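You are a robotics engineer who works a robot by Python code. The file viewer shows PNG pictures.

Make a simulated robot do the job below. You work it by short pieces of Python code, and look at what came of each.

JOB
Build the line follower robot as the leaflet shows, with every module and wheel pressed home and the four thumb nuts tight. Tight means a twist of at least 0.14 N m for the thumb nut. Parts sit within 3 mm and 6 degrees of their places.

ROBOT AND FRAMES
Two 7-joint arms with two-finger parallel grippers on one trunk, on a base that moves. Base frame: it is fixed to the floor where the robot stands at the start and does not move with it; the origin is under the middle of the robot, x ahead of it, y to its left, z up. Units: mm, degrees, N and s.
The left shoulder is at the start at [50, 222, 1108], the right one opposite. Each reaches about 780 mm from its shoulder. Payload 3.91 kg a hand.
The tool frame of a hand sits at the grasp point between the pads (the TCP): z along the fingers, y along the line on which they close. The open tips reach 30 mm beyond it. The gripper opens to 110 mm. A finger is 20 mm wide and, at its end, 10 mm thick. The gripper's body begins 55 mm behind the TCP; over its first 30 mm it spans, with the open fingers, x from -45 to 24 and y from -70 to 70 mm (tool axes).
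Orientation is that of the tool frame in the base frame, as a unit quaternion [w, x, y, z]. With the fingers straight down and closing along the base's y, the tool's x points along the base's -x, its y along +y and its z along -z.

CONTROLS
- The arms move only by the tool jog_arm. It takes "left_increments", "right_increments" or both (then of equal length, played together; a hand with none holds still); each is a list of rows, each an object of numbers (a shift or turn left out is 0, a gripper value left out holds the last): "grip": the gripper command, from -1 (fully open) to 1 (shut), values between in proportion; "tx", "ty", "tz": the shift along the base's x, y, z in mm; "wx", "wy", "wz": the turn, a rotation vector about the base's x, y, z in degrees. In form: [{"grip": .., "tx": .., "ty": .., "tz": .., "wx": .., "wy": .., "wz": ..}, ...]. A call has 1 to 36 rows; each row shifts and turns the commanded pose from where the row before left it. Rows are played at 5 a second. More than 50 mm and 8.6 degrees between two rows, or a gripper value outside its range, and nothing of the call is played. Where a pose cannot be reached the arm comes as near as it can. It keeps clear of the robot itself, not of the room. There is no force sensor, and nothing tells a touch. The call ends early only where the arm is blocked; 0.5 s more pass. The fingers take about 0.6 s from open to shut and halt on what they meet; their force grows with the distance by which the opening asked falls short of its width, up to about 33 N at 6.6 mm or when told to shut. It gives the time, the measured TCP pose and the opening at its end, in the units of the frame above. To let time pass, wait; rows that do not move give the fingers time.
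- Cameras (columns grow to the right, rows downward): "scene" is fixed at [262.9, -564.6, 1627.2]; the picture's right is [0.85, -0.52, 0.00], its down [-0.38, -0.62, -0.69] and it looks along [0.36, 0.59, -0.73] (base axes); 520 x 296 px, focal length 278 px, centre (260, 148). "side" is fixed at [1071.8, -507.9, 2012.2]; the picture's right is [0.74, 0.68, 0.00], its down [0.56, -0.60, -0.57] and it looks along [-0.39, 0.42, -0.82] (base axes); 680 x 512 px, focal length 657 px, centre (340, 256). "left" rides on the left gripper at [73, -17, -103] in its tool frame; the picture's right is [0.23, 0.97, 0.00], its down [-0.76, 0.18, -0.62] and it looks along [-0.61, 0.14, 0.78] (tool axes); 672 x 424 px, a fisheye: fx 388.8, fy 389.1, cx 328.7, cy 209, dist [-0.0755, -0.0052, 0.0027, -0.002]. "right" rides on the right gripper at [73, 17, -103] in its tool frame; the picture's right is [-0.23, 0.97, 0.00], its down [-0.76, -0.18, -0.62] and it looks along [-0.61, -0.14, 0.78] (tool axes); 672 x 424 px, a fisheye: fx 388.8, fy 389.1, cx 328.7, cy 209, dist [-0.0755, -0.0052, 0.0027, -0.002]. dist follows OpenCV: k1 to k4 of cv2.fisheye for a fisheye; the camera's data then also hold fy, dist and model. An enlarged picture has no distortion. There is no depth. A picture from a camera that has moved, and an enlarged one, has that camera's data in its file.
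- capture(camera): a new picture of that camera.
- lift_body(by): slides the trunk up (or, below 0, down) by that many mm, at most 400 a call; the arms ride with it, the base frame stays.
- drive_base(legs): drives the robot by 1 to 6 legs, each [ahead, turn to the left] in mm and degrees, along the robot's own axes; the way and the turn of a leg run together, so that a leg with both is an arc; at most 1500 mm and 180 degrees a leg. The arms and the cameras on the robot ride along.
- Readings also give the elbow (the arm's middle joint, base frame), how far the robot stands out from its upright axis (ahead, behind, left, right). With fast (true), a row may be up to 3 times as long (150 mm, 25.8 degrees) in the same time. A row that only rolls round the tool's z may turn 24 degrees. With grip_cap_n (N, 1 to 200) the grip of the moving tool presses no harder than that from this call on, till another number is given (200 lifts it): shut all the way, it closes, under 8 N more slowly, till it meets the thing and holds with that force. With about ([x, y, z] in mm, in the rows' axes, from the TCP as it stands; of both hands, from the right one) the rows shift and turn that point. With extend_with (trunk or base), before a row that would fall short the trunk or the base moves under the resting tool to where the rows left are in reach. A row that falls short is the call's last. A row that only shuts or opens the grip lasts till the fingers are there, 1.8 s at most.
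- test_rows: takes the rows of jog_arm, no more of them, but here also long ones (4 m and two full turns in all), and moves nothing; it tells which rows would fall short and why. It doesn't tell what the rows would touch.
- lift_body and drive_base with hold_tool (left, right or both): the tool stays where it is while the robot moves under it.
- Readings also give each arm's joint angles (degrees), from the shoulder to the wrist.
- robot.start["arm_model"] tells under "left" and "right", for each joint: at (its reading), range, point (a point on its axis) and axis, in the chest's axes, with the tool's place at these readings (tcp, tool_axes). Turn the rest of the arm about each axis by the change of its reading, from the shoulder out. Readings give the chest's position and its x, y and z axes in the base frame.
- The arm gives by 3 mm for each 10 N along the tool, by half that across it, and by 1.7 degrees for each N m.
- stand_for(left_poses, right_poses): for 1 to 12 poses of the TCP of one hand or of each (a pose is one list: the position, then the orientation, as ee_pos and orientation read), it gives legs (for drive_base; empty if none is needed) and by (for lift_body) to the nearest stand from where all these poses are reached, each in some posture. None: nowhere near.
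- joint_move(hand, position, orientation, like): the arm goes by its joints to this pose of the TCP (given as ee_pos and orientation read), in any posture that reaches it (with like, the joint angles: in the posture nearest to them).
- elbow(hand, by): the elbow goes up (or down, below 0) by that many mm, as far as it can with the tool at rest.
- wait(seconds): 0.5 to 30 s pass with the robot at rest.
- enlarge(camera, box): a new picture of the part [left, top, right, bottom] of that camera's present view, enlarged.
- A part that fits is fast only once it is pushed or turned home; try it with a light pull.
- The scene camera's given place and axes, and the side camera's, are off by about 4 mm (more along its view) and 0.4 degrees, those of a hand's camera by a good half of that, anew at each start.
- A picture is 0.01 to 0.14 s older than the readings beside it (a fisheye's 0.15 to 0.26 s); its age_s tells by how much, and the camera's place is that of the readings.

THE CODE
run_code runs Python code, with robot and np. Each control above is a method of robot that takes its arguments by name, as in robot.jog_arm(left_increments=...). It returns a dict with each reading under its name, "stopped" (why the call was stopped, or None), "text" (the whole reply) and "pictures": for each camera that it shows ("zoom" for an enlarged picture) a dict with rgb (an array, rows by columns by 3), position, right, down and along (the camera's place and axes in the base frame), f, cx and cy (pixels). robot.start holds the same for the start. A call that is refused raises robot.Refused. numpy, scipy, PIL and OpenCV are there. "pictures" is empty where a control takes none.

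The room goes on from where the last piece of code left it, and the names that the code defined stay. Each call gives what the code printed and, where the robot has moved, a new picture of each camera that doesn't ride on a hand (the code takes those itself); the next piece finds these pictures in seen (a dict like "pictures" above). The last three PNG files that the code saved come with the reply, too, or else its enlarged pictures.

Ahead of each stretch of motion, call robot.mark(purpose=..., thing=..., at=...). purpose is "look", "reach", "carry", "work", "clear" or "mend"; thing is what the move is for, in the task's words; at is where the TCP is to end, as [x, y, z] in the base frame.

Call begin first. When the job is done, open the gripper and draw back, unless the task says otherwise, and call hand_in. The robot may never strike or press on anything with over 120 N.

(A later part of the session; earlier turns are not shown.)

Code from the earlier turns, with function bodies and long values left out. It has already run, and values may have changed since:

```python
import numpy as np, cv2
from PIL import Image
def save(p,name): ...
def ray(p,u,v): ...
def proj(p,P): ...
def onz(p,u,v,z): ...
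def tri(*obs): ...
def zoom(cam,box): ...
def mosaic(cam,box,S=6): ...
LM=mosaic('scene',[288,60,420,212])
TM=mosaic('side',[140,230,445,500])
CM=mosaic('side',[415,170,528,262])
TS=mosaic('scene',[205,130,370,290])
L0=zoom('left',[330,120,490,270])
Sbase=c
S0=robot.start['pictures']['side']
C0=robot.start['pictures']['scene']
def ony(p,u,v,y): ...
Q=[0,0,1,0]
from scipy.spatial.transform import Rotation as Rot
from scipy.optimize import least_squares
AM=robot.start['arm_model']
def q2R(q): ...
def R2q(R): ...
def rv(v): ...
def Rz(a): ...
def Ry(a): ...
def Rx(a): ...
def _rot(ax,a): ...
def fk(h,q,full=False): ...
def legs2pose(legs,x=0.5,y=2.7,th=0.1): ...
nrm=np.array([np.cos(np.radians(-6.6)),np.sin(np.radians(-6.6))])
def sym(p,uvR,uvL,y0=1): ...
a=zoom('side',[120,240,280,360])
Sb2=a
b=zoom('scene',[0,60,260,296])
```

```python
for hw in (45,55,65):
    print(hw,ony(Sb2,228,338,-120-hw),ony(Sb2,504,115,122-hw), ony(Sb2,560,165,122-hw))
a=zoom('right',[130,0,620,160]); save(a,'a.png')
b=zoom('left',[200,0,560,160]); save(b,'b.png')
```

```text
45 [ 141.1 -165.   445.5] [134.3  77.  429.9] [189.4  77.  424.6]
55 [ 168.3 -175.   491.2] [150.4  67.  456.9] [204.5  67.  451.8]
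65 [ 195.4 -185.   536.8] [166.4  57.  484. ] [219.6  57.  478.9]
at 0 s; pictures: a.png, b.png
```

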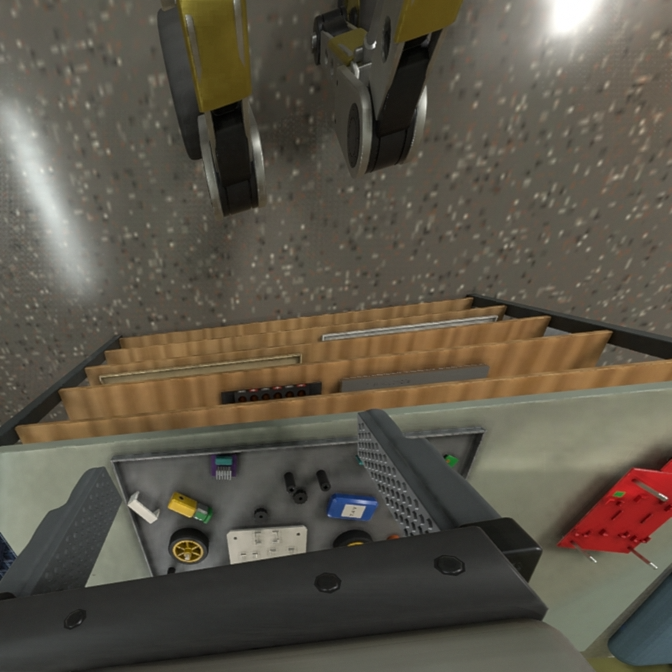

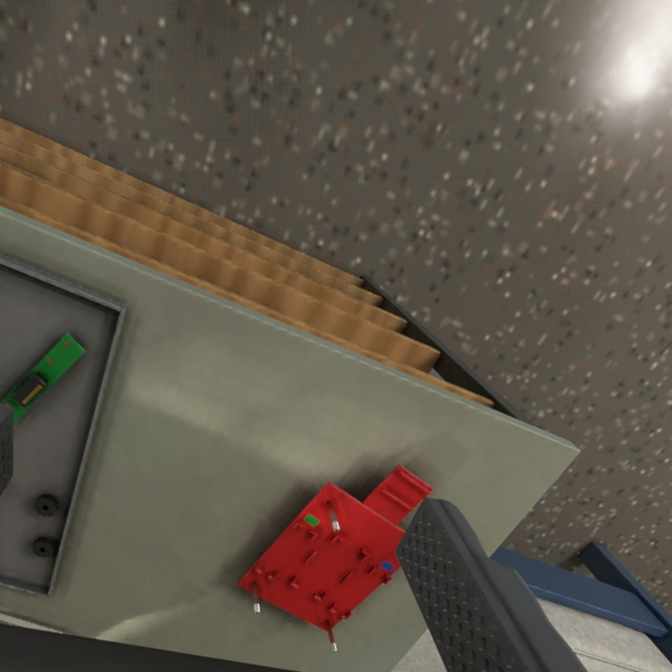

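```python
np.set_printoptions(precision=2,suppress=True,linewidth=150)
print(tri((a,240,212),(Sb2,345,345)), onz(a,240,212,435), onz(a,395,165,435))
for i in range(2):
  for c in ['left','right']:
    r=robot.capture(camera=c); p=r['pictures'][c]
    print([k for k in r.keys()]) if i==0 and c=='left' else None
    print(c,p['position'],p['along'],r.get(c+'_ee_pos'),r.get(c+'_orientation'),r.get(c+'_joint angles'))
for k,v in robot.start.items():
    if k not in('pictures','arm_model','text'): print(k,v)
print(r['text'])
print([m for m in dir(robot) if not m.startswith('_')])
```

```text
(array([ 194.53, -117.51,  436.8 ]), [2.25, 2.25]) [ 193.55 -119.53  435.  ] [194.31 142.79 435.  ]
['stopped', 'text', 'taken', 'pictures']
left [ 369.8  175.6 1276.9] [ 0.61  0.14 -0.78] None None None
right [ 229.1 -140.5 1240.4] [ 0.61 -0.14 -0.78] None None None
left [ 369.8  175.6 1276.9] [ 0.61  0.14 -0.78] None None None
right [ 229.1 -140.5 1240.4] [ 0.61 -0.14 -0.78] None None None
stopped None
time_s 0.0
left_ee_pos [443.8, 194.0, 1176.2]
left_orientation [0.0, -0.001, 1.0, 0.0]
left_finger_gap 110.0
left_joint angles [121.2, 36.3, -87.0, 81.1, -66.9, 114.3, -129.4]
left_elbow [266.0, 380.6, 1235.7]
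right_ee_pos [302.7, -156.8, 1135.3]
right_orientation [-0.001, 0.0, 1.0, 0.001]
right_finger_gap 110.3
right_joint angles [109.8, 42.8, -65.1, 116.9, -56.8, 115.2, -94.9]
right_elbow [262.3, -409.7, 1192.2]
trunk travel left (down, up) [-350.0, 132.0]
robot x, y, heading [0.5, 2.7, 0.1]
stands out [492.0, 293.0, 447.0, 479.0]
chest position [0.8, -0.5, 1108.6]
chest axes [[1.0, 0.0, 0.0], [0.0, 1.0, 0.0], [0.0, 0.0, 1.0]]
taken
['Refused', 'start']
at 0 s; pictures: none, as the robot has not moved
```

```python
n_t=np.array([0.9934,-0.1149]);t_t=np.array([0.1149,0.9934])
def uv(P): d=np.array(P[:2])-[436,0]; return np.array([d@n_t,d@t_t])
for A,B in [((472,298),(364,282)),((503,308),(383,298)),((547,318),(407,323)),((611,331),(438,355))]:
    X,e=tri((a,*A),(b,*B)); print(X,e,uv(X))
for z in (818,822):
  print(uv(onz(a,300,421,z)),uv(onz(a,20,448,z)),uv(onz(a,660,387,z)),uv(onz(b,578,450,z)),uv(onz(b,10,213,z)))
```

```text
[514.54 517.07  49.56] [2.74, 2.74] [ 18.61 522.68]
[515.54 515.15 206.4 ] [6.17, 6.17] [ 19.83 520.89]
[518.23 519.65 358.43] [3.86, 3.86] [ 21.98 525.67]
[516.04 516.2  526.27] [0.48, 0.48] [ 20.2  521.99]
[  1.05 -98.19] [  -3.17 -475.5 ] [  6.81 335.68] [  6.74 553.8 ] [-1.09 42.69]
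[ -0.76 -98.8 ] [  -4.94 -472.55] [  4.96 330.96] [  5.94 550.42] [-1.83 43.77]
at 0 s; pictures: none, as the robot has not moved
```

```python
import time
def frame(x,y,z,yaw):
    T=np.eye(4);T[:3,:3]=Rz(yaw);T[:3,3]=[x,y,z];return T
def ap(T,P): return np.asarray(P,float)@T[:3,:3].T+T[:3,3]
def ortho(p,T,z,ar,br,s=6,grid=10,gain=1.0):
    # picture: right = +a, up = +b
    A,B=np.meshgrid(np.arange(ar[0],ar[1],1/s),np.arange(br[1],br[0],-1/s))
    P=ap(T,np.stack([A,B,np.full_like(A,z)],-1));U=proj(p,P).astype(np.float32)
    im=cv2.remap(p['rgb'],U[...,0],U[...,1],cv2.INTER_CUBIC)
    im=np.clip(im*float(gain),0,255).astype(np.uint8).copy()
    if grid:
        for a_ in np.arange(np.ceil(ar[0]/grid)*grid,ar[1],grid):
            x=int(round((a_-ar[0])*s)); cv2.putText(im,'%g'%a_,(x-10,12),0,0.38,(255,255,0),1)
            for b_ in np.arange(np.ceil(br[0]/grid)*grid,br[1],grid):
                y=int(round((br[1]-b_)*s)); cv2.drawMarker(im,(x,y),(0,255,255),cv2.MARKER_CROSS,5,1)
        for b_ in np.arange(np.ceil(br[0]/grid)*grid,br[1],grid):
            cv2.putText(im,'%g'%b_,(0,int(round((br[1]-b_)*s))+4),0,0.38,(255,255,0),1)
    return im
def out(im,name): Image.fromarray(im).save(name)
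TC=frame(669.2,362.1,837,-20.5)
out(ortho(CM,TC,0,(-130,85),(-75,75),6,gain=1.5),'a.png')
out(ortho(L0,TC,0,(-130,85),(-75,75),6,gain=1.5),'b.png')
TD=frame(652.3,-180.5,834,-8.0)
out(ortho(TM,TD,0,(-80,80),(-70,70),7),'c.png')
```

```text
at 0 s; pictures: a.png, b.png, c.png
```

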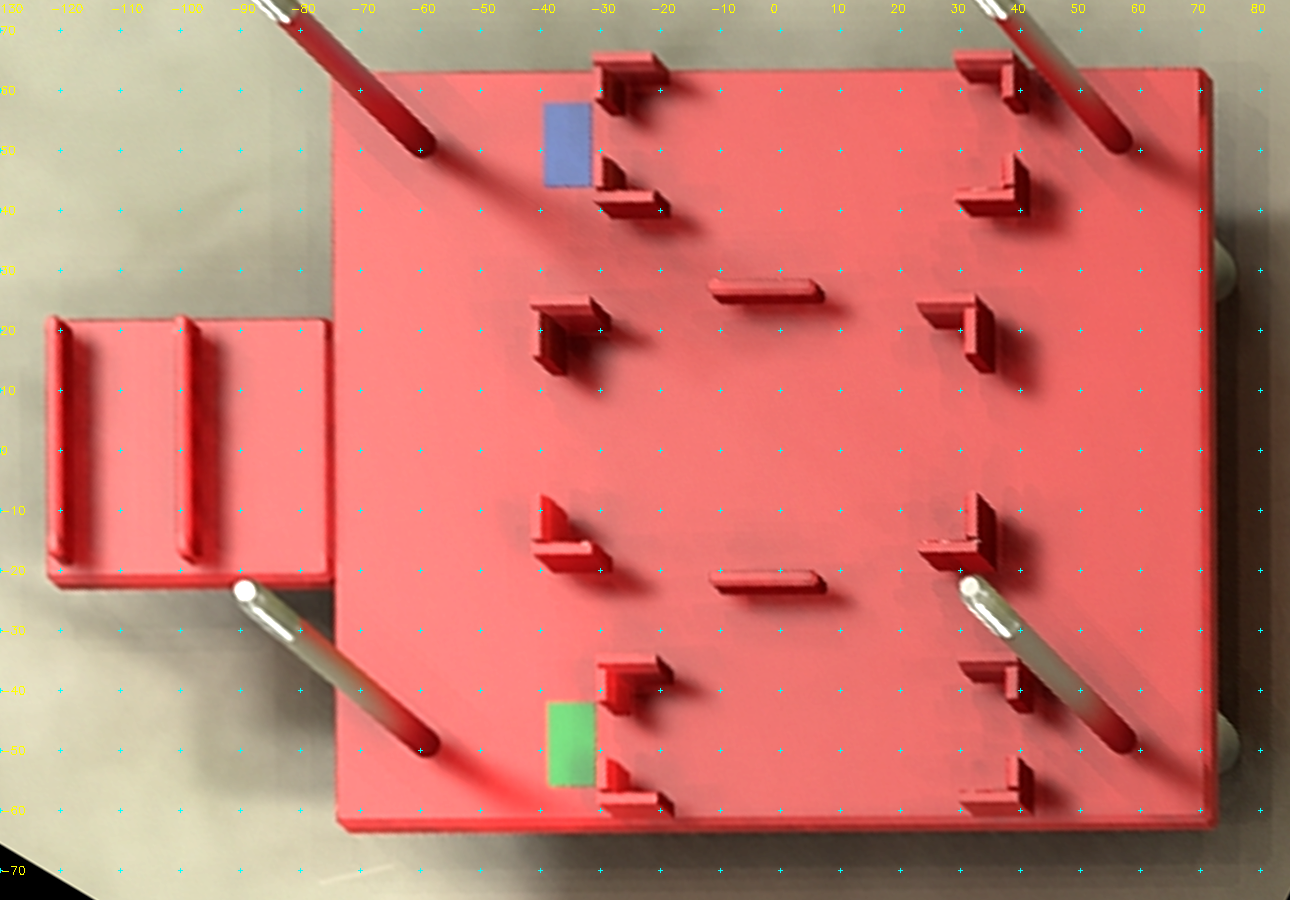

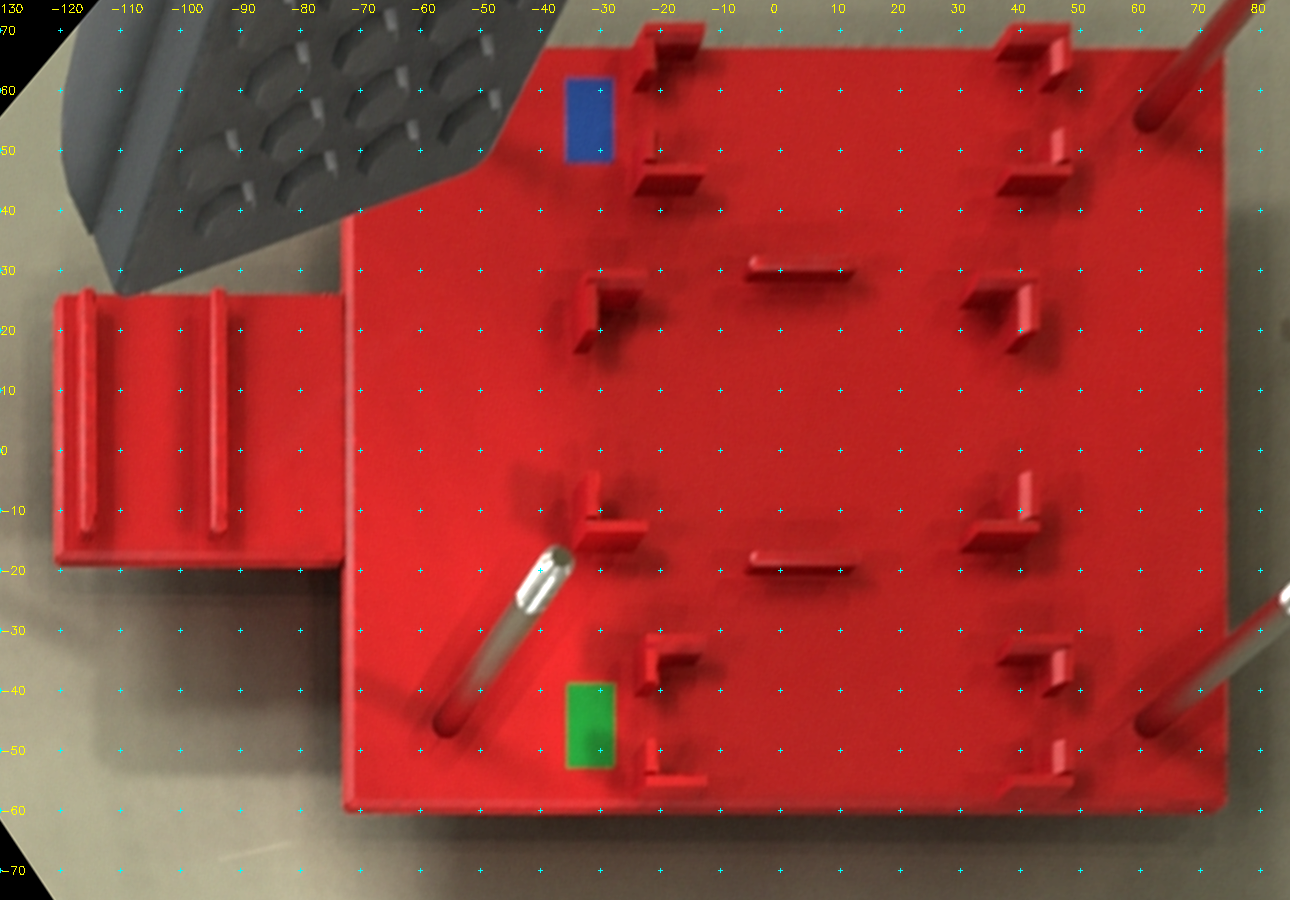

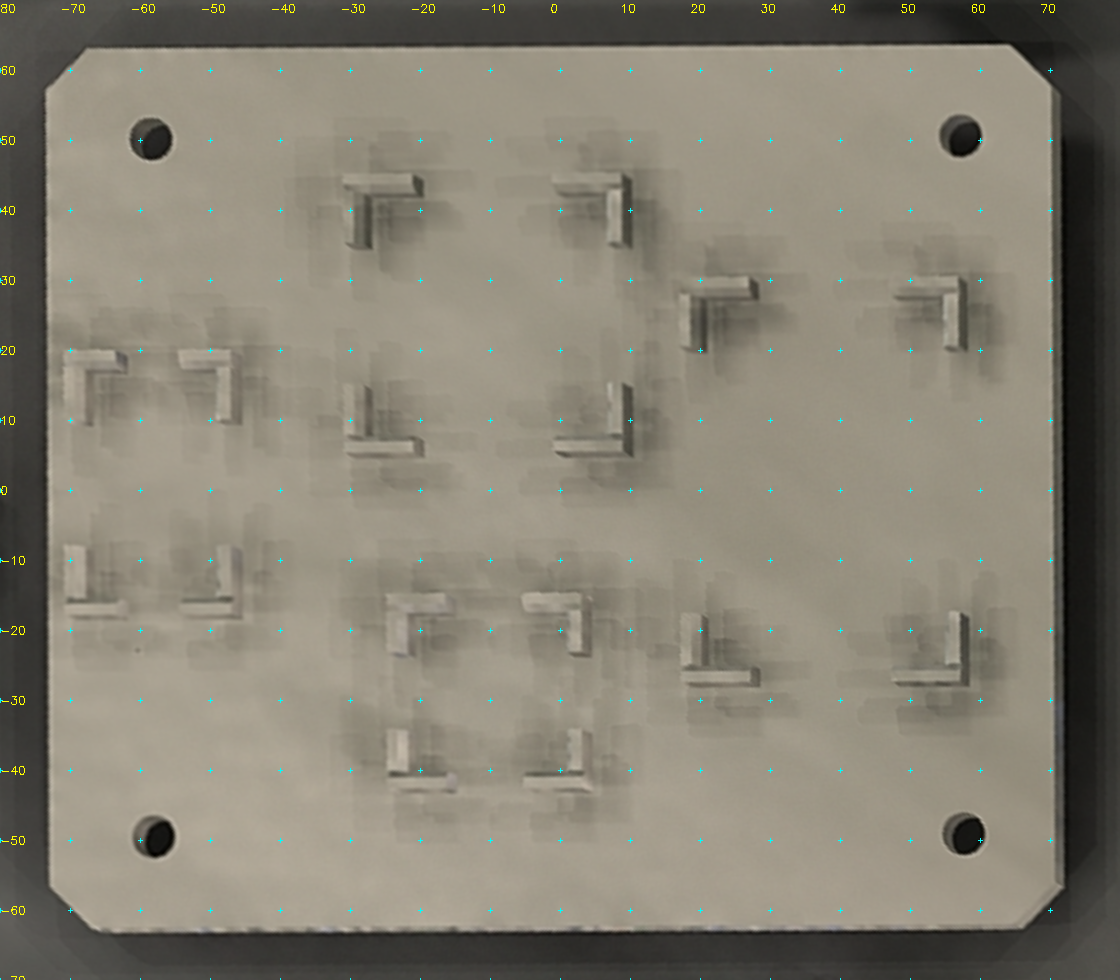

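```python
GS=mosaic('side',[290,30,403,145]); save(GS,'a.png')
GC=mosaic('scene',[125,20,211,105]); save(GC,'b.png')
GR=mosaic('side',[125,120,238,235]); save(GR,'c.png')
```

```text
at 0 s; pictures: a.png, b.png, c.png
```

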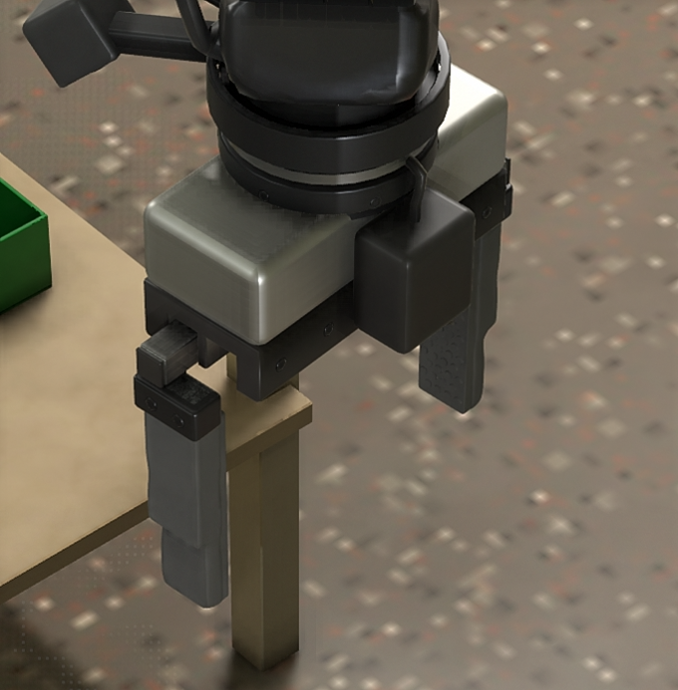

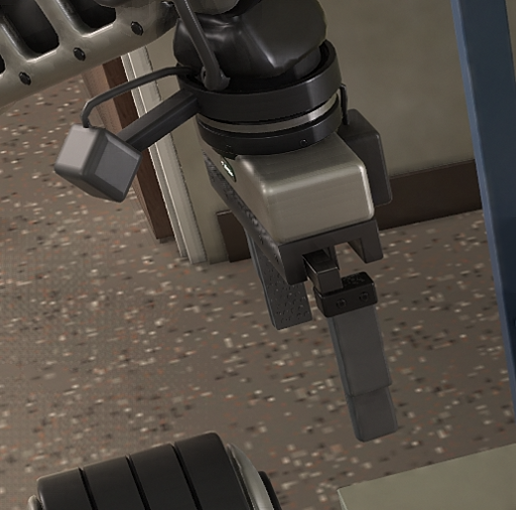

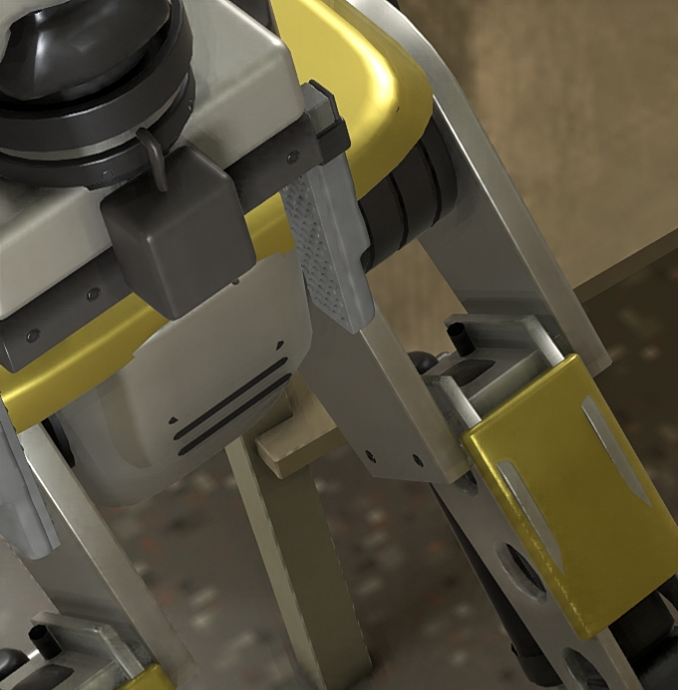

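```python
def pose(r,h):
    T=np.eye(4);T[:3,:3]=q2R(r[h+'_orientation']);T[:3,3]=r[h+'_ee_pos'];return T
def camT(p):
    T=np.eye(4);R=np.array([p['right'],p['down'],p['along']]).T;U,_,V=np.linalg.svd(R);T[:3,:3]=U@V;T[:3,3]=p['position'];return T
def withT(p,T):
    q=dict(p);q['right'],q['down'],q['along']=T[:3,0],T[:3,1],T[:3,2];q['position']=T[:3,3];return q
inv=np.linalg.inv
def box(x,y,z):
    V=np.array([[i,j,k] for i in x for j in y for k in z],float)
    return [V[[i,j]] for i in range(8) for j in range(i+1,8) if bin(i^j).count('1')==1]
def circ(c,r,ax=2,n=40):
    t=np.linspace(0,2*np.pi,n+1);P=np.zeros((n+1,3));i,j=[(1,2),(2,0),(0,1)][ax];P[:,i]=r*np.cos(t);P[:,j]=r*np.sin(t);return [P+c]
def draw(p,T,lines,im=None,col=(0,255,255),gain=1):
    if im is None: im=np.clip(p['rgb']*float(gain),0,255).astype(np.uint8).copy()
    for L in lines:
        P=ap(T,L)
        if ((P-p['position'])@p['along']).min()<5: continue
        cv2.polylines(im,[np.round(proj(p,P)*16).astype(np.int32)],False,col,1,cv2.LINE_AA,4)
    return im
HC={c:robot.capture(camera=c)['pictures'][c] for c in ('left','right')}
np.set_printoptions(precision=3)
for c in HC: print(inv(pose(robot.start,c))@camT(HC[c]))
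FZ={}
for c,bs in (('left',[[110,80,230,200],[430,130,550,250]]),('right',[[110,130,230,250],[430,80,550,200]])):
    ims=[]
    for i,bx in enumerate(bs):
        z=zoom(c,bx);FZ[c,i]=z
        ims.append(draw(z,pose(robot.start,c),box((-10,10),(55,65),(0,30))+box((-10,10),(-55,-65),(0,30)),gain=1.5))
    out(np.hstack(ims),c+'.png')
```

```text
[[   0.228   -0.761   -0.607   74.037]
 [   0.974    0.178    0.143  -18.252]
 [  -0.001   -0.624    0.781 -100.7  ]
 [   0.       0.       0.       1.   ]]
[[  -0.226   -0.761   -0.609   73.81 ]
 [   0.974   -0.176   -0.141   16.51 ]
 [  -0.      -0.625    0.781 -104.92 ]
 [   0.       0.       0.       1.   ]]
at 0 s; pictures: left.png, right.png
```

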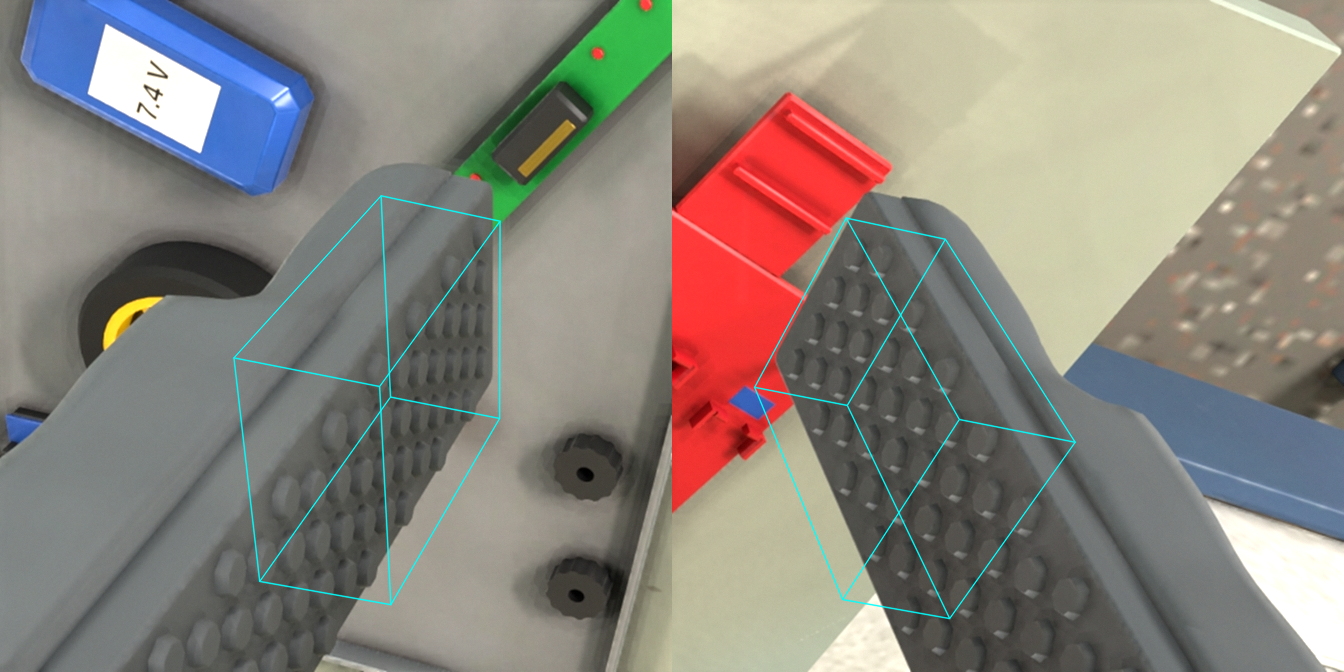

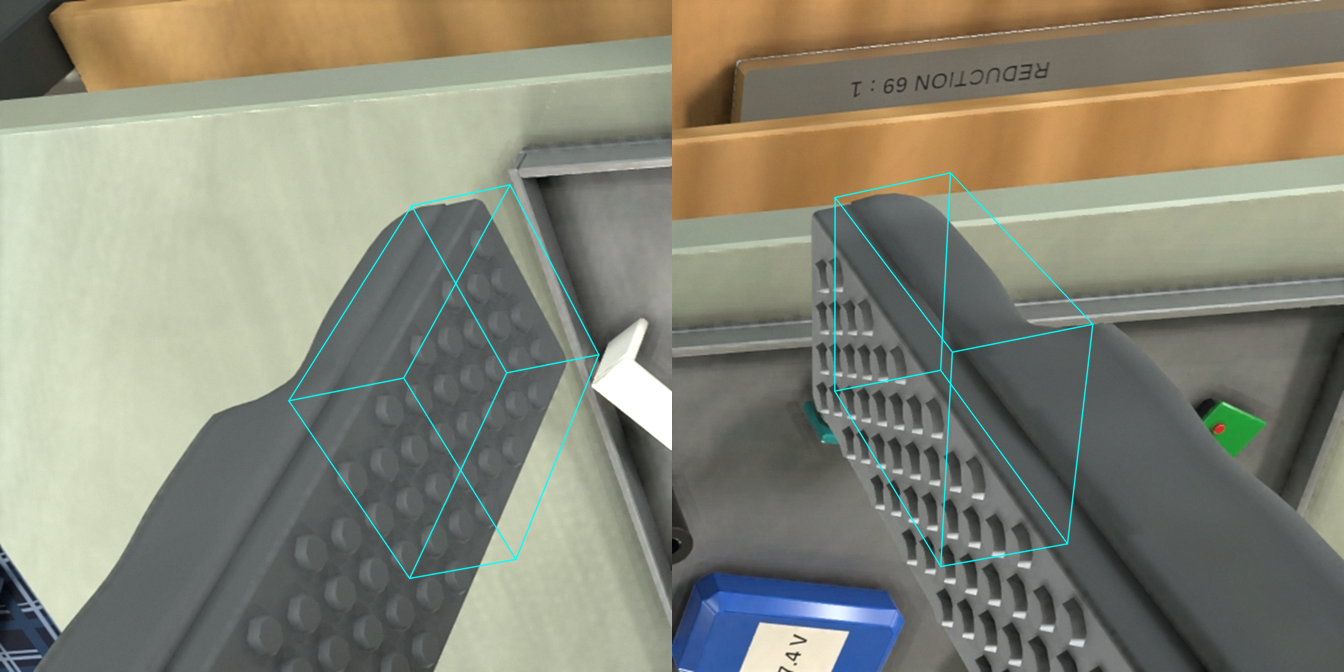

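```python
def look(cam,P,half,ref=None):
    # enlarged picture centred on the point P, half = half size in px of the plain view
    base=ref if ref is not None else (robot.start['pictures'][cam] if cam in('side','scene') else robot.capture(camera=cam)['pictures'][cam])
    u,v=proj(base,P);H,W=base['rgb'].shape[:2]
    hx,hy=(half,half) if np.isscalar(half) else half
    u=min(max(u,hx),W-hx);v=min(max(v,hy),H-hy)
    return zoom(cam,[round(u-hx),round(v-hy),round(u+hx),round(v+hy)])
def crop(p,P,rmm,size=400):
    # virtual crop round the point P, rmm mm each way, resampled to size px
    u,v=proj(p,P);d=(np.asarray(P)-p['position'])@p['along'];r=rmm*p['f']/d;s=size/(2*r)
    M=np.array([[s,0,size/2-u*s],[0,s,size/2-v*s]])
    q=dict(p);q['rgb']=cv2.warpAffine(p['rgb'],M,(size,size),flags=cv2.INTER_CUBIC)
    q['f']=p['f']*s;q['cx']=p['cx']*s+M[0,2];q['cy']=p['cy']*s+M[1,2];q.pop('fy',None);return q
def g(p,k=1.6): return np.clip(255*(p['rgb']/255.)**(1/k),0,255).astype(np.uint8)
PP={'gm':onz(TM,428,845,835),'bm':onz(TM,790,1245,835),'strap':onz(TM,235,950,835),'batt':onz(TM,1042,482,832),'line':onz(TM,1220,285,828),
 'us':onz(TM,930,285,836),'drv':onz(TM,466,615,830),'ctl':onz(TM,1275,862,828),'w1':onz(TM,1226,622,838),'w2':onz(TM,518,1043,838)}
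for k,v in PP.items(): print(k,v)
RZ={k:look('right',PP[k],45,HC['right']) for k in ('gm','strap','batt','drv','w2')}
LZ={k:look('left',PP[k],45,HC['left']) for k in ('us','batt','line','bm')}
rows=[np.hstack([g(crop(p,PP[k],45,450)) for p in (TM,TS,RZ[k])]) for k in ('gm','strap','w2')]
out(np.vstack(rows),'a.png')
rows=[np.hstack([g(crop(p,PP[k],r,450)) for p in (TM,TS,z)]) for k,z,r in (('us',LZ['us'],35),('drv',RZ['drv'],35),('line',LZ['line'],60))]
out(np.vstack(rows),'b.png')
for uv_ in [(333,138),(180,230),(478,20)]: print(onz(S0,*uv_,0))
```

```text
gm [ 516.31  -273.755  835.   ]
bm [ 698.371 -286.594  835.   ]
strap [ 498.609 -339.498  835.   ]
batt [567.528 -39.895 832.   ]
line [556.347  63.404 828.   ]
us [483.915 -10.244 836.   ]
drv [ 459.255 -208.258  830.   ]
ctl [720.55  -89.734 828.   ]
w1 [653.072 -39.514 838.   ]
w2 [ 589.785 -299.831  838.   ]
[-315.2    956.805   -0.   ]
[-412.311  198.93     0.   ]
[-341.483 2045.149    0.   ]
at 0 s; pictures: a.png, b.png
```

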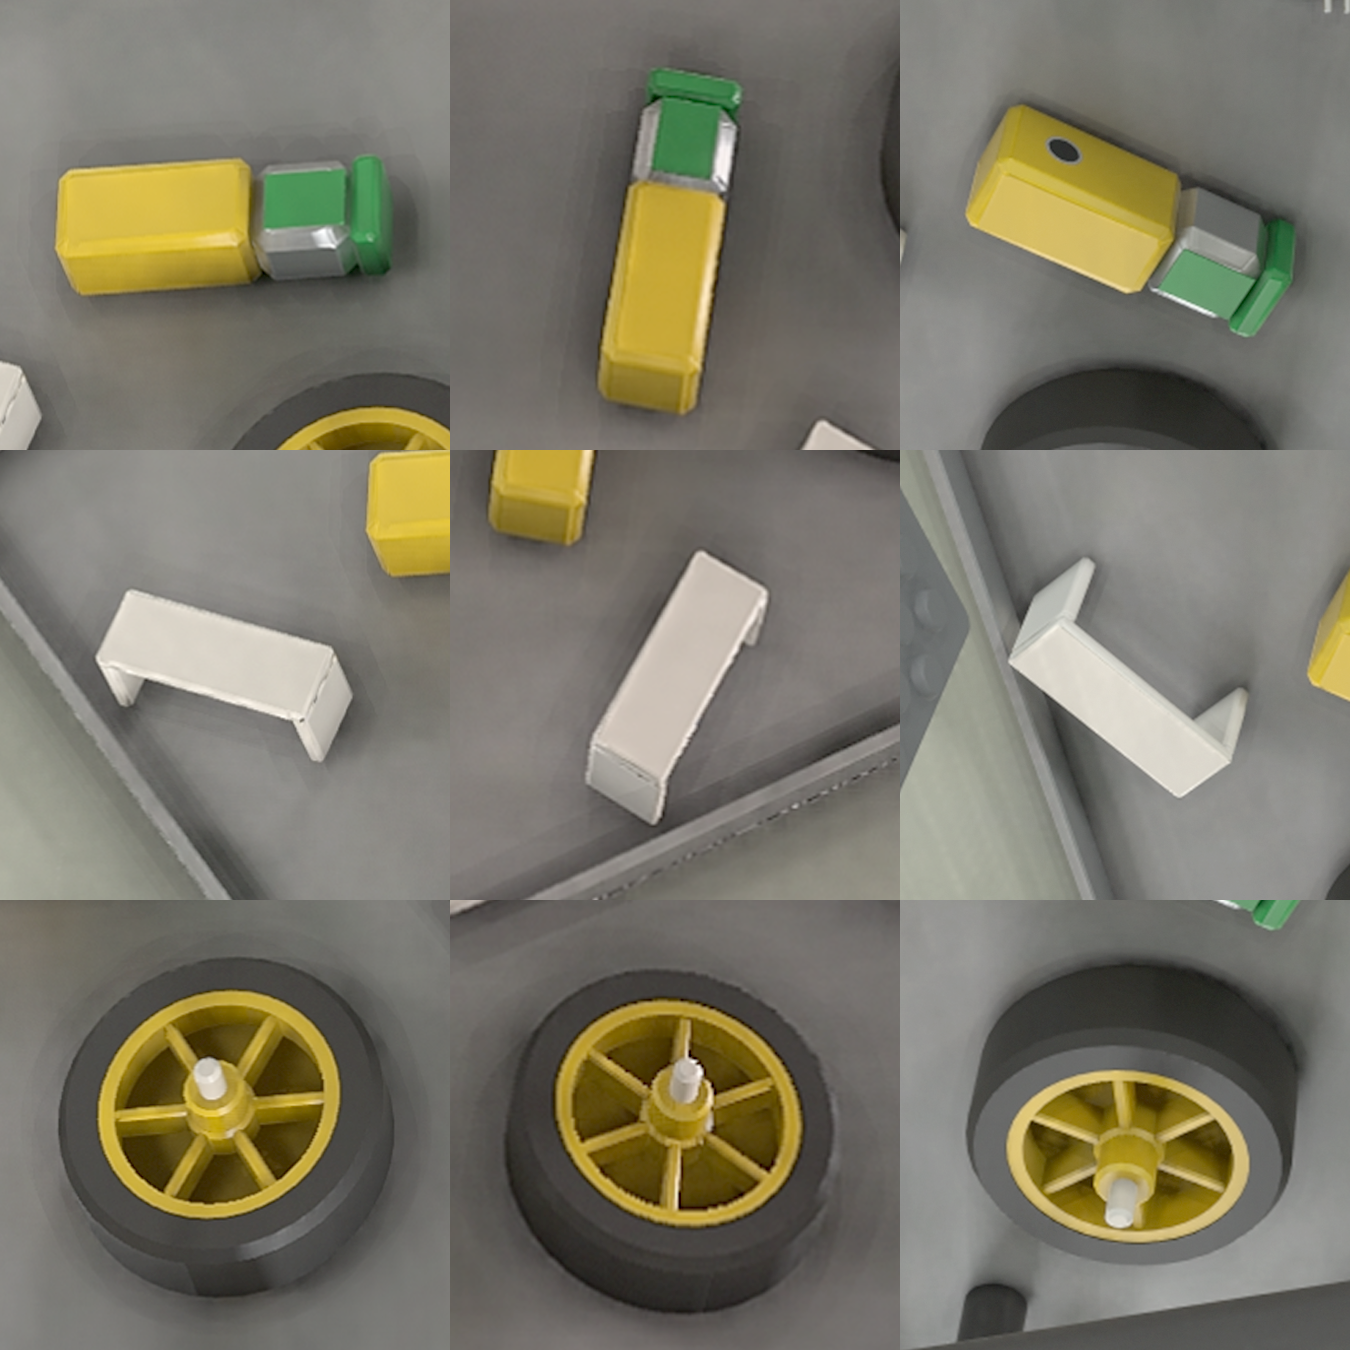

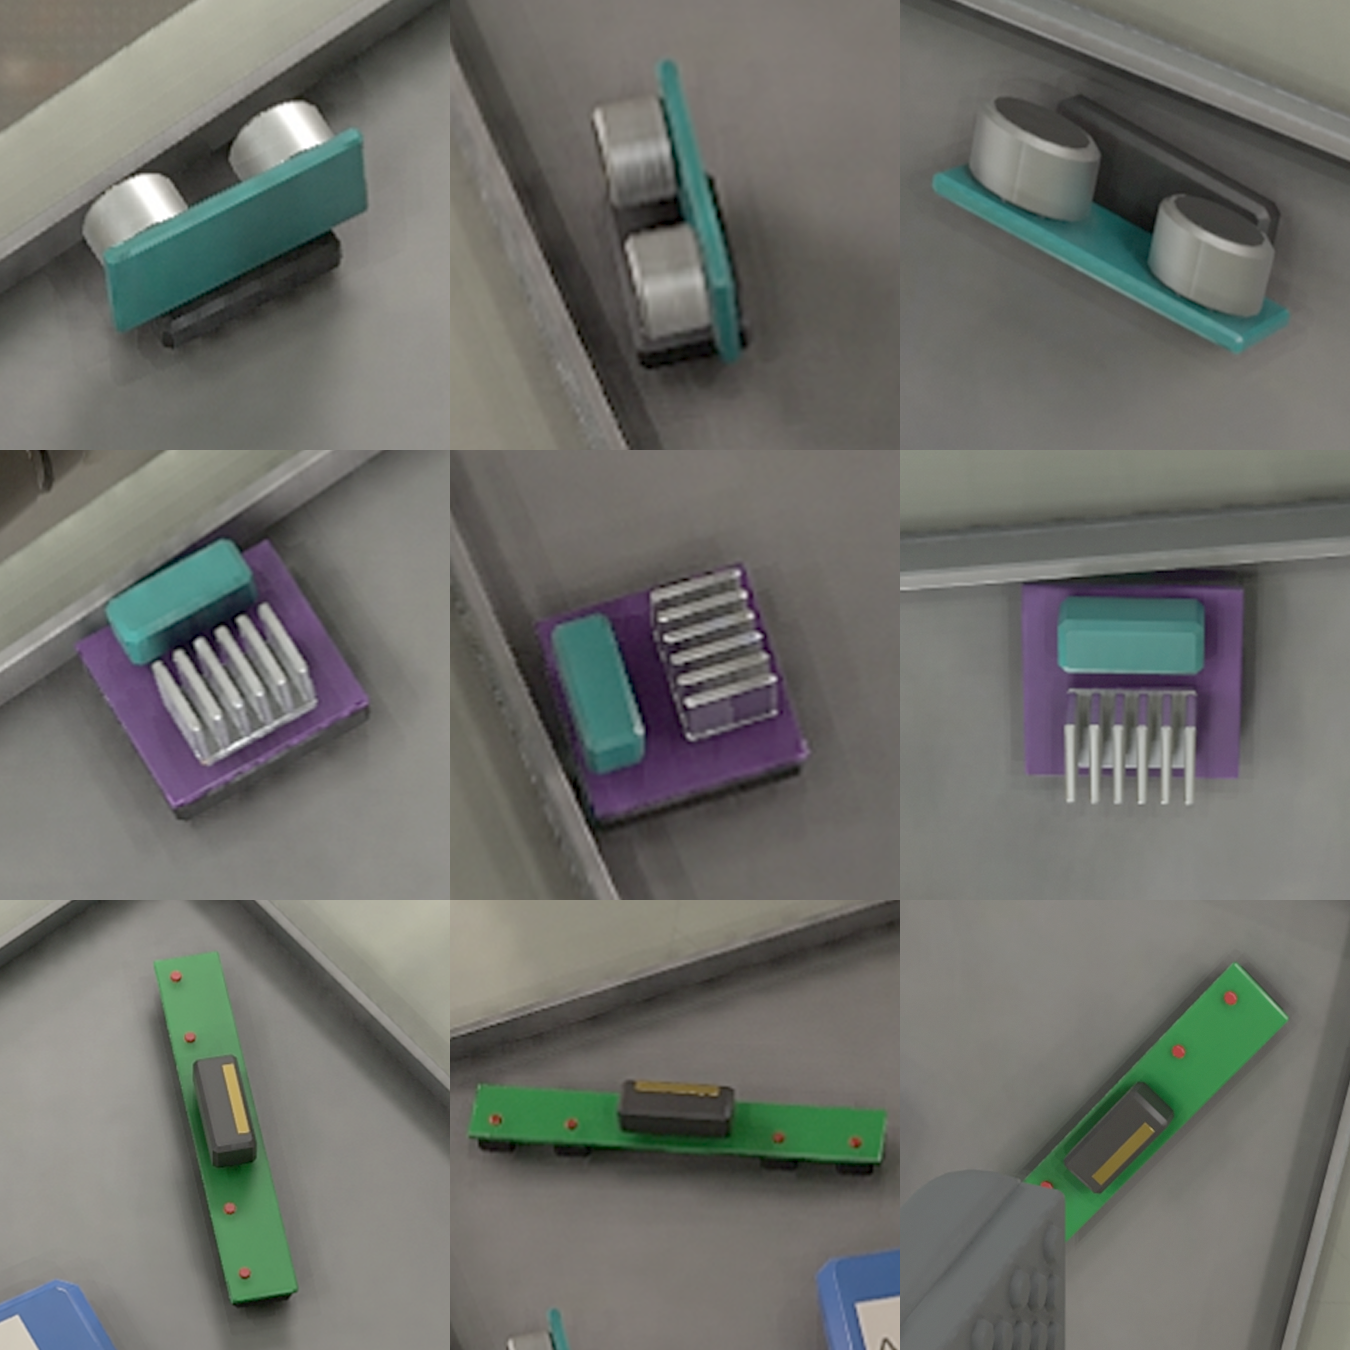

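```python
lib=r'''
from scipy.spatial import ConvexHull
from scipy.ndimage import map_coordinates, gaussian_filter
def cbox(x,y,z,c=0.):
    if c<=0: return np.array([[i,j,k] for i in x for j in y for k in z],float)
    V=[]
    for i,sx in zip(x,(1,-1)):
        for j,sy in zip(y,(1,-1)):
            for k,sz in zip(z,(1,-1)):
                V+=[[i,j+sy*c,k+sz*c],[i+sx*c,j,k+sz*c],[i+sx*c,j+sy*c,k]]
    return np.array(V,float)
def cyl(c,prof,ax=2,n=36):
    t=np.arange(n)*2*np.pi/n;V=[]
    i,j=[(1,2),(2,0),(0,1)][ax]
    for r,h in prof:
        P=np.zeros((n,3));P[:,i]=r*np.cos(t);P[:,j]=r*np.sin(t);P[:,ax]=h;V.append(P+c)
    return np.vstack(V)
class Decal:
    def __init__(s,V,n,closed=True): s.V=np.array(V,float);s.n=np.array(n,float);s.closed=closed
class Occ:
    def __init__(s,V): s.V=np.array(V,float)
def verts(b): return b.V if hasattr(b,'V') else b
def xf(T,bodies):
    o=[]
    for b in bodies:
        if type(b).__name__=='Decal': o.append(Decal(ap(T,b.V),T[:3,:3]@b.n,b.closed))
        elif type(b).__name__=='Occ': o.append(Occ(ap(T,b.V)))
        else: o.append(ap(T,b))
    return o
def occ(bodies): return [Occ(verts(b)) for b in bodies if type(b).__name__!='Decal']
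def samples(p,bodies,step=6,crease=25):
    o=np.array(p['position'],float);H,W=p['rgb'].shape[:2];E=[];hulls=[];off=0
    for b in bodies:
        V=verts(b);tn=type(b).__name__
        if tn=='Decal':
            if (o-V[0])@b.n>0:
                n=len(V)
                for i in range(n if b.closed else n-1): E.append((off+i,off+(i+1)%n))
        else:
            h=ConvexHull(V);eq=h.equations;hulls.append(np.unique(np.round(eq,5),axis=0))
            if tn!='Occ':
                fr=eq[:,:3]@o+eq[:,3]>0
                for k in range(3):
                    nb=h.neighbors[:,k];me=np.arange(len(nb));cs=(eq[:,:3]*eq[nb,:3]).sum(1)
                    sel=(me<nb)&(cs<0.99999)&((fr!=fr[nb])|(fr&fr[nb]&(cs<np.cos(np.radians(crease)))))
                    for s in h.simplices[sel]: E.append((off+s[(k+1)%3],off+s[(k+2)%3]))
        off+=len(V)
    A=np.vstack([verts(b) for b in bodies])
    if not E: return np.zeros(0,int),np.zeros(0,int),np.zeros(0),A
    E=np.array(E);dep=(A-o)@p['along'];E=E[(dep[E]>8).all(1)]
    U=proj(p,A);L=np.linalg.norm(U[E[:,0]]-U[E[:,1]],axis=1)
    I=[];J=[];Tt=[];acc=0
    for (i,j),l in zip(E,L):
        acc+=min(l,3000)/step;n=int(acc);acc-=n
        if n>0: I+=[i]*n;J+=[j]*n;Tt+=list((np.arange(n)+.5)/n)
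    I=np.array(I,int);J=np.array(J,int);Tt=np.array(Tt)
    P=A[I]*(1-Tt[:,None])+A[J]*Tt[:,None];u=proj(p,P)
    k=(u[:,0]>3)&(u[:,0]<W-4)&(u[:,1]>3)&(u[:,1]<H-4);I,J,Tt,P=I[k],J[k],Tt[k],P[k]
    D=P-o;Ln=np.linalg.norm(D,axis=1);D=D/Ln[:,None];vis=np.ones(len(P),bool)
    for eq in hulls:
        den=D@eq[:,:3].T;num=-(eq[:,:3]@o+eq[:,3]+0.03)
        with np.errstate(divide='ignore',invalid='ignore'): t=num/den
        t0=np.where(den<0,t,0).max(1);t1=np.where(den>0,t,1e9).min(1)
        vis&=~((t0<t1)&(t0<Ln-0.1)&(t1>0))
    return I[vis],J[vis],Tt[vis],A
def overlay(p,bodies,k=1.5,col=(0,255,255),im=None,step=3):
    im=g(p,k).copy() if im is None else im
    I,J,t,A=samples(p,bodies,step)
    if len(I):
        u=np.round(proj(p,A[I]*(1-t[:,None])+A[J]*t[:,None])).astype(int); im[u[:,1],u[:,0]]=col
    return im
def prep(p,sig):
    if p.get('_sig')!=sig or p.get('_id')!=id(p['rgb']):
        im=np.sqrt(p['rgb'].astype(np.float32)+4)*16;p['_im']=cv2.GaussianBlur(im,(0,0),sig);p['_sig']=sig;p['_id']=id(p['rgb'])
    return p['_im']
def search(p,u,n,R,sig=0.9,thr=1.2):
    im=prep(p,sig);s=np.arange(-R-1,R+1.01,0.5);tg=np.stack([-n[:,1],n[:,0]],1);pr=0
    for w in (-1.5,0,1.5):
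        X=(u[:,None,:]+n[:,None,:]*s[None,:,None]+tg[:,None,:]*w).astype(np.float32)
        pr=pr+cv2.remap(im,X[...,0],X[...,1],cv2.INTER_CUBIC,borderMode=cv2.BORDER_REPLICATE)/3
    G=np.linalg.norm(pr[:,2:]-pr[:,:-2],axis=2);s=s[1:-1]
    pk=np.zeros_like(G,bool);pk[:,1:-1]=(G[:,1:-1]>=G[:,2:])&(G[:,1:-1]>G[:,:-2])
    sc=np.where(pk,G*np.exp(-0.5*(s/(0.7*R))**2),0);j=np.clip(sc.argmax(1),1,len(s)-2);i=np.arange(len(u))
    a,b,c=G[i,j-1],G[i,j],G[i,j+1];d=s[j]+0.5*np.clip(0.5*(a-c)/np.minimum(a-2*b+c,-1e-6),-1,1)
    return d,np.where(pk[i,j]&(b>thr),np.minimum(b/10,1),0)
def efit(fn,x0,sd,Rs=(8,5,3,2),step=6,verbose=True,thr=1.5,extra=None):
    """fn(x)-> list of (picture, bodies). sd: prior spread of x round x0"""
    x0=np.array(x0,float);x=x0.copy();sd=np.array(sd,float)*np.ones(len(x0))
    for R in Rs:
        obs=[]
        for p,B in fn(x):
            I,J,t,A=samples(p,B,step)
            if len(I)==0: obs.append(None);continue
            P=A[I]*(1-t[:,None])+A[J]*t[:,None];u=proj(p,P);e=A[J]-A[I];e/=np.linalg.norm(e,axis=1)[:,None]
            d=proj(p,P+e*0.1)-u;d/=np.linalg.norm(d,axis=1)[:,None]+1e-12;n=np.stack([-d[:,1],d[:,0]],1)
            s,w=search(p,u,n,R*p.get('rs',1),thr=thr);k=w>0
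            obs.append((I[k],J[k],t[k],n[k],(u+n*s[:,None])[k],np.sqrt(w[k])*p.get('w',1)/p.get('rs',1),len(I)))
        def res(x,raw=False):
            r=[]
            for (p,B),o in zip(fn(x),obs):
                if o is None: continue
                I,J,t,n,q,w,_=o;A=np.vstack([verts(b) for b in B])
                e=((proj(p,A[I]*(1-t[:,None])+A[J]*t[:,None])-q)*n).sum(1);r.append(e if raw else e*w)
            return r if raw else np.concatenate(r)
        c=max(0.5,R/5)
        for it in range(4):
            r=res(x);Jm=np.stack([(res(x+np.eye(len(x))[i]*1e-3)-r)/1e-3 for i in range(len(x))],1) if it in(0,2) else Jm
            w=1/(1+(r/c)**2)/4.;Hh=Jm.T@(Jm*w[:,None])+np.diag(1/sd**2);gr=Jm.T@(w*r)+(x-x0)/sd**2
            x=x-np.linalg.solve(Hh,gr)
    efit.sd=np.sqrt(np.diag(np.linalg.inv(Hh)))
    if verbose: print('  fit',[(len(e),o[-1],round(float(np.median(abs(e))),2)) for e,o in zip(res(x,True),[o for o in obs if o is not None]) if len(e)],'sd',np.round(efit.sd,2))
    return x
def T6(x):
    T=np.eye(4);T[:3,:3]=rv(x[3:6]);T[:3,3]=x[:3];return T
def x6(T): return np.r_[T[:3,3],np.degrees(Rot.from_matrix(T[:3,:3]).as_rotvec())]
def tr(x=0,y=0,z=0,yaw=0): return frame(x,y,z,yaw)
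'''
open('lib.py','w').write(lib); exec(lib)
XN={}
for c,s in (('left',-1),('right',1)):
    X=inv(pose(robot.start,c))@camT(HC[c]); X[:3,3]=[73,17*s,-103]; XN[c]=X
# zoom pictures in the camera's own frame
def incam(z,ref): return withT(z,inv(camT(ref))@camT(z))
def place(zc,Tc): return withT(zc,Tc@camT(zc))
FC={k:incam(z,HC[k[0]]) for k,z in FZ.items()}
def pads(gap,hw=10,tip=30): 
    return [Decal([[hw,s*gap/2,-40],[hw,s*gap/2,tip],[-hw,s*gap/2,tip],[-hw,s*gap/2,-40]],[0,-s,0],False) for s in(1,-1)]
for c in XN: out(np.hstack([overlay(place(FC[c,i],XN[c]),pads(110)) for i in (0,1)]),c+'.png')
```

```text
at 0 s; pictures: left.png, right.png
```

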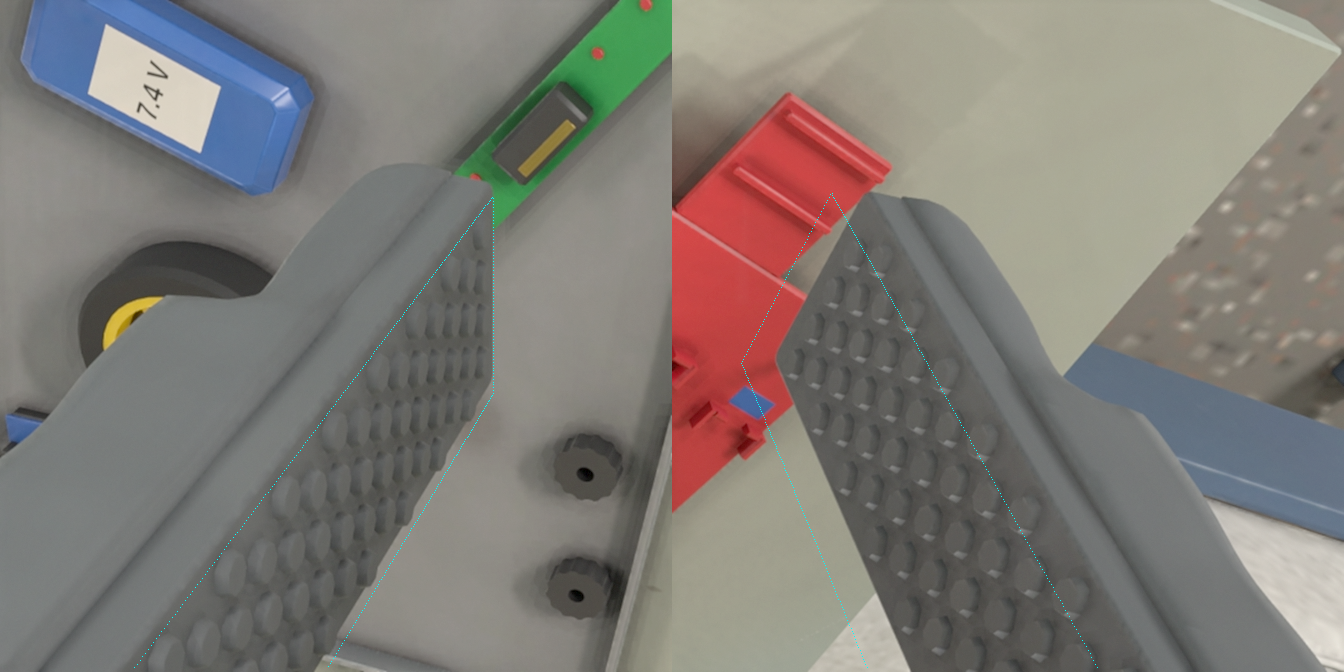

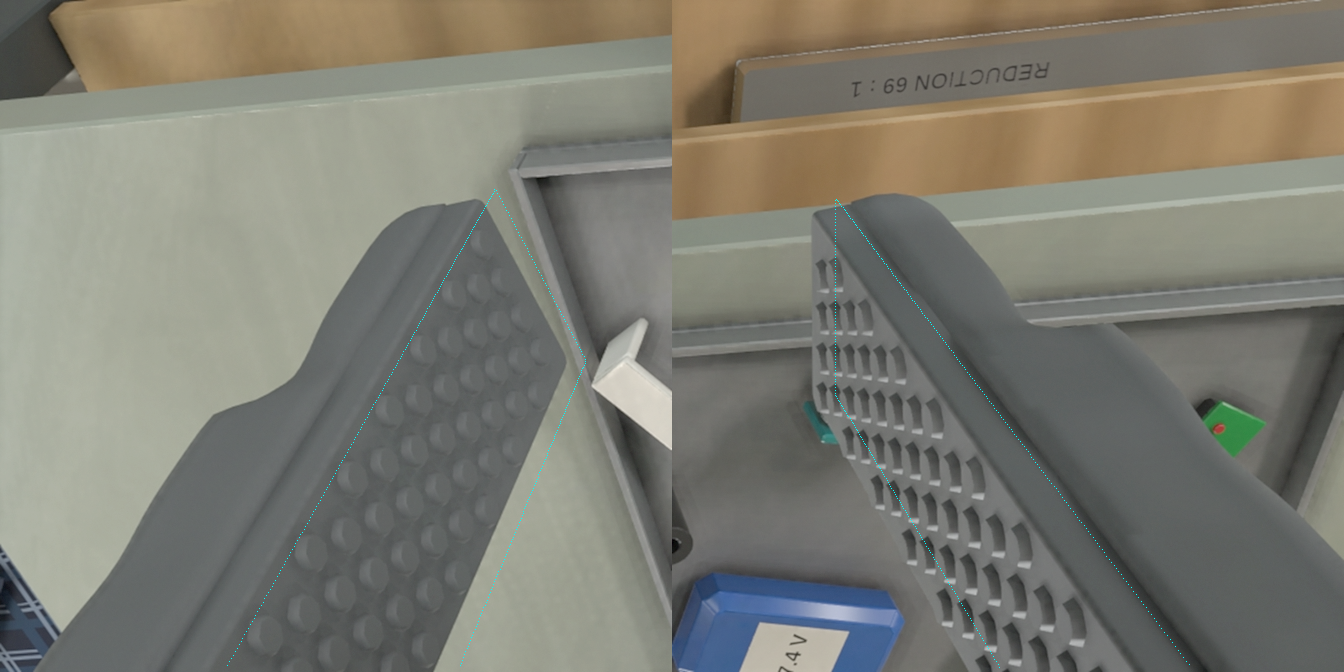

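```python
pts={('left',0):[((10,-1,30),(492,184)),((-10,-1,30),(492,381))],('left',1):[((10,1,30),(188,189)),((-10,1,30),(102,356))],
('right',0):[((10,-1,30),(480,197)),((-10,-1,30),(564,363))],('right',1):[((10,1,30),(141,210)),((-10,1,30),(141,406))]}
X1={}
for c in XN:
    def f(x):
        X=XN[c]@T6(x);r=[]
        for i in (0,1):
            for P,u in pts[c,i]: r+=list(proj(place(FC[c,i],X),[P[0],P[1]*55.5,P[2]])-u)
        return np.r_[np.array(r)/2,x/[3,3,3,.4,.4,.4]]
    s=least_squares(f,np.zeros(6));X1[c]=XN[c]@T6(s.x);print(c,s.x,s.fun[:8]*2,X1[c][:3,3])
FW={}
for c,bs in (('left',[[50,80,230,260],[430,130,610,310]]),('right',[[60,130,240,310],[430,80,610,260]])):
    for i,bx in enumerate(bs): FW[c,i]=incam(zoom(c,bx),HC[c])
for c in XN: out(np.hstack([overlay(place(FW[c,i],X1[c]),pads(111),k=2) for i in (0,1)]),c+'.png')
```

```text
left [-0.751 -0.178  2.482 -0.208 -0.247 -0.078] [ 0.182 -2.165  1.009  2.923  3.137 -3.149 -4.687  2.813] [  71.457  -17.409 -100.949]
right [ 1.646 -0.298 -1.947  0.079  0.121 -0.247] [-2.857 -1.764  3.158  1.756 -0.253  1.671  0.273 -1.687] [  74.04    18.93  -104.335]
at 0 s; pictures: left.png, right.png
```

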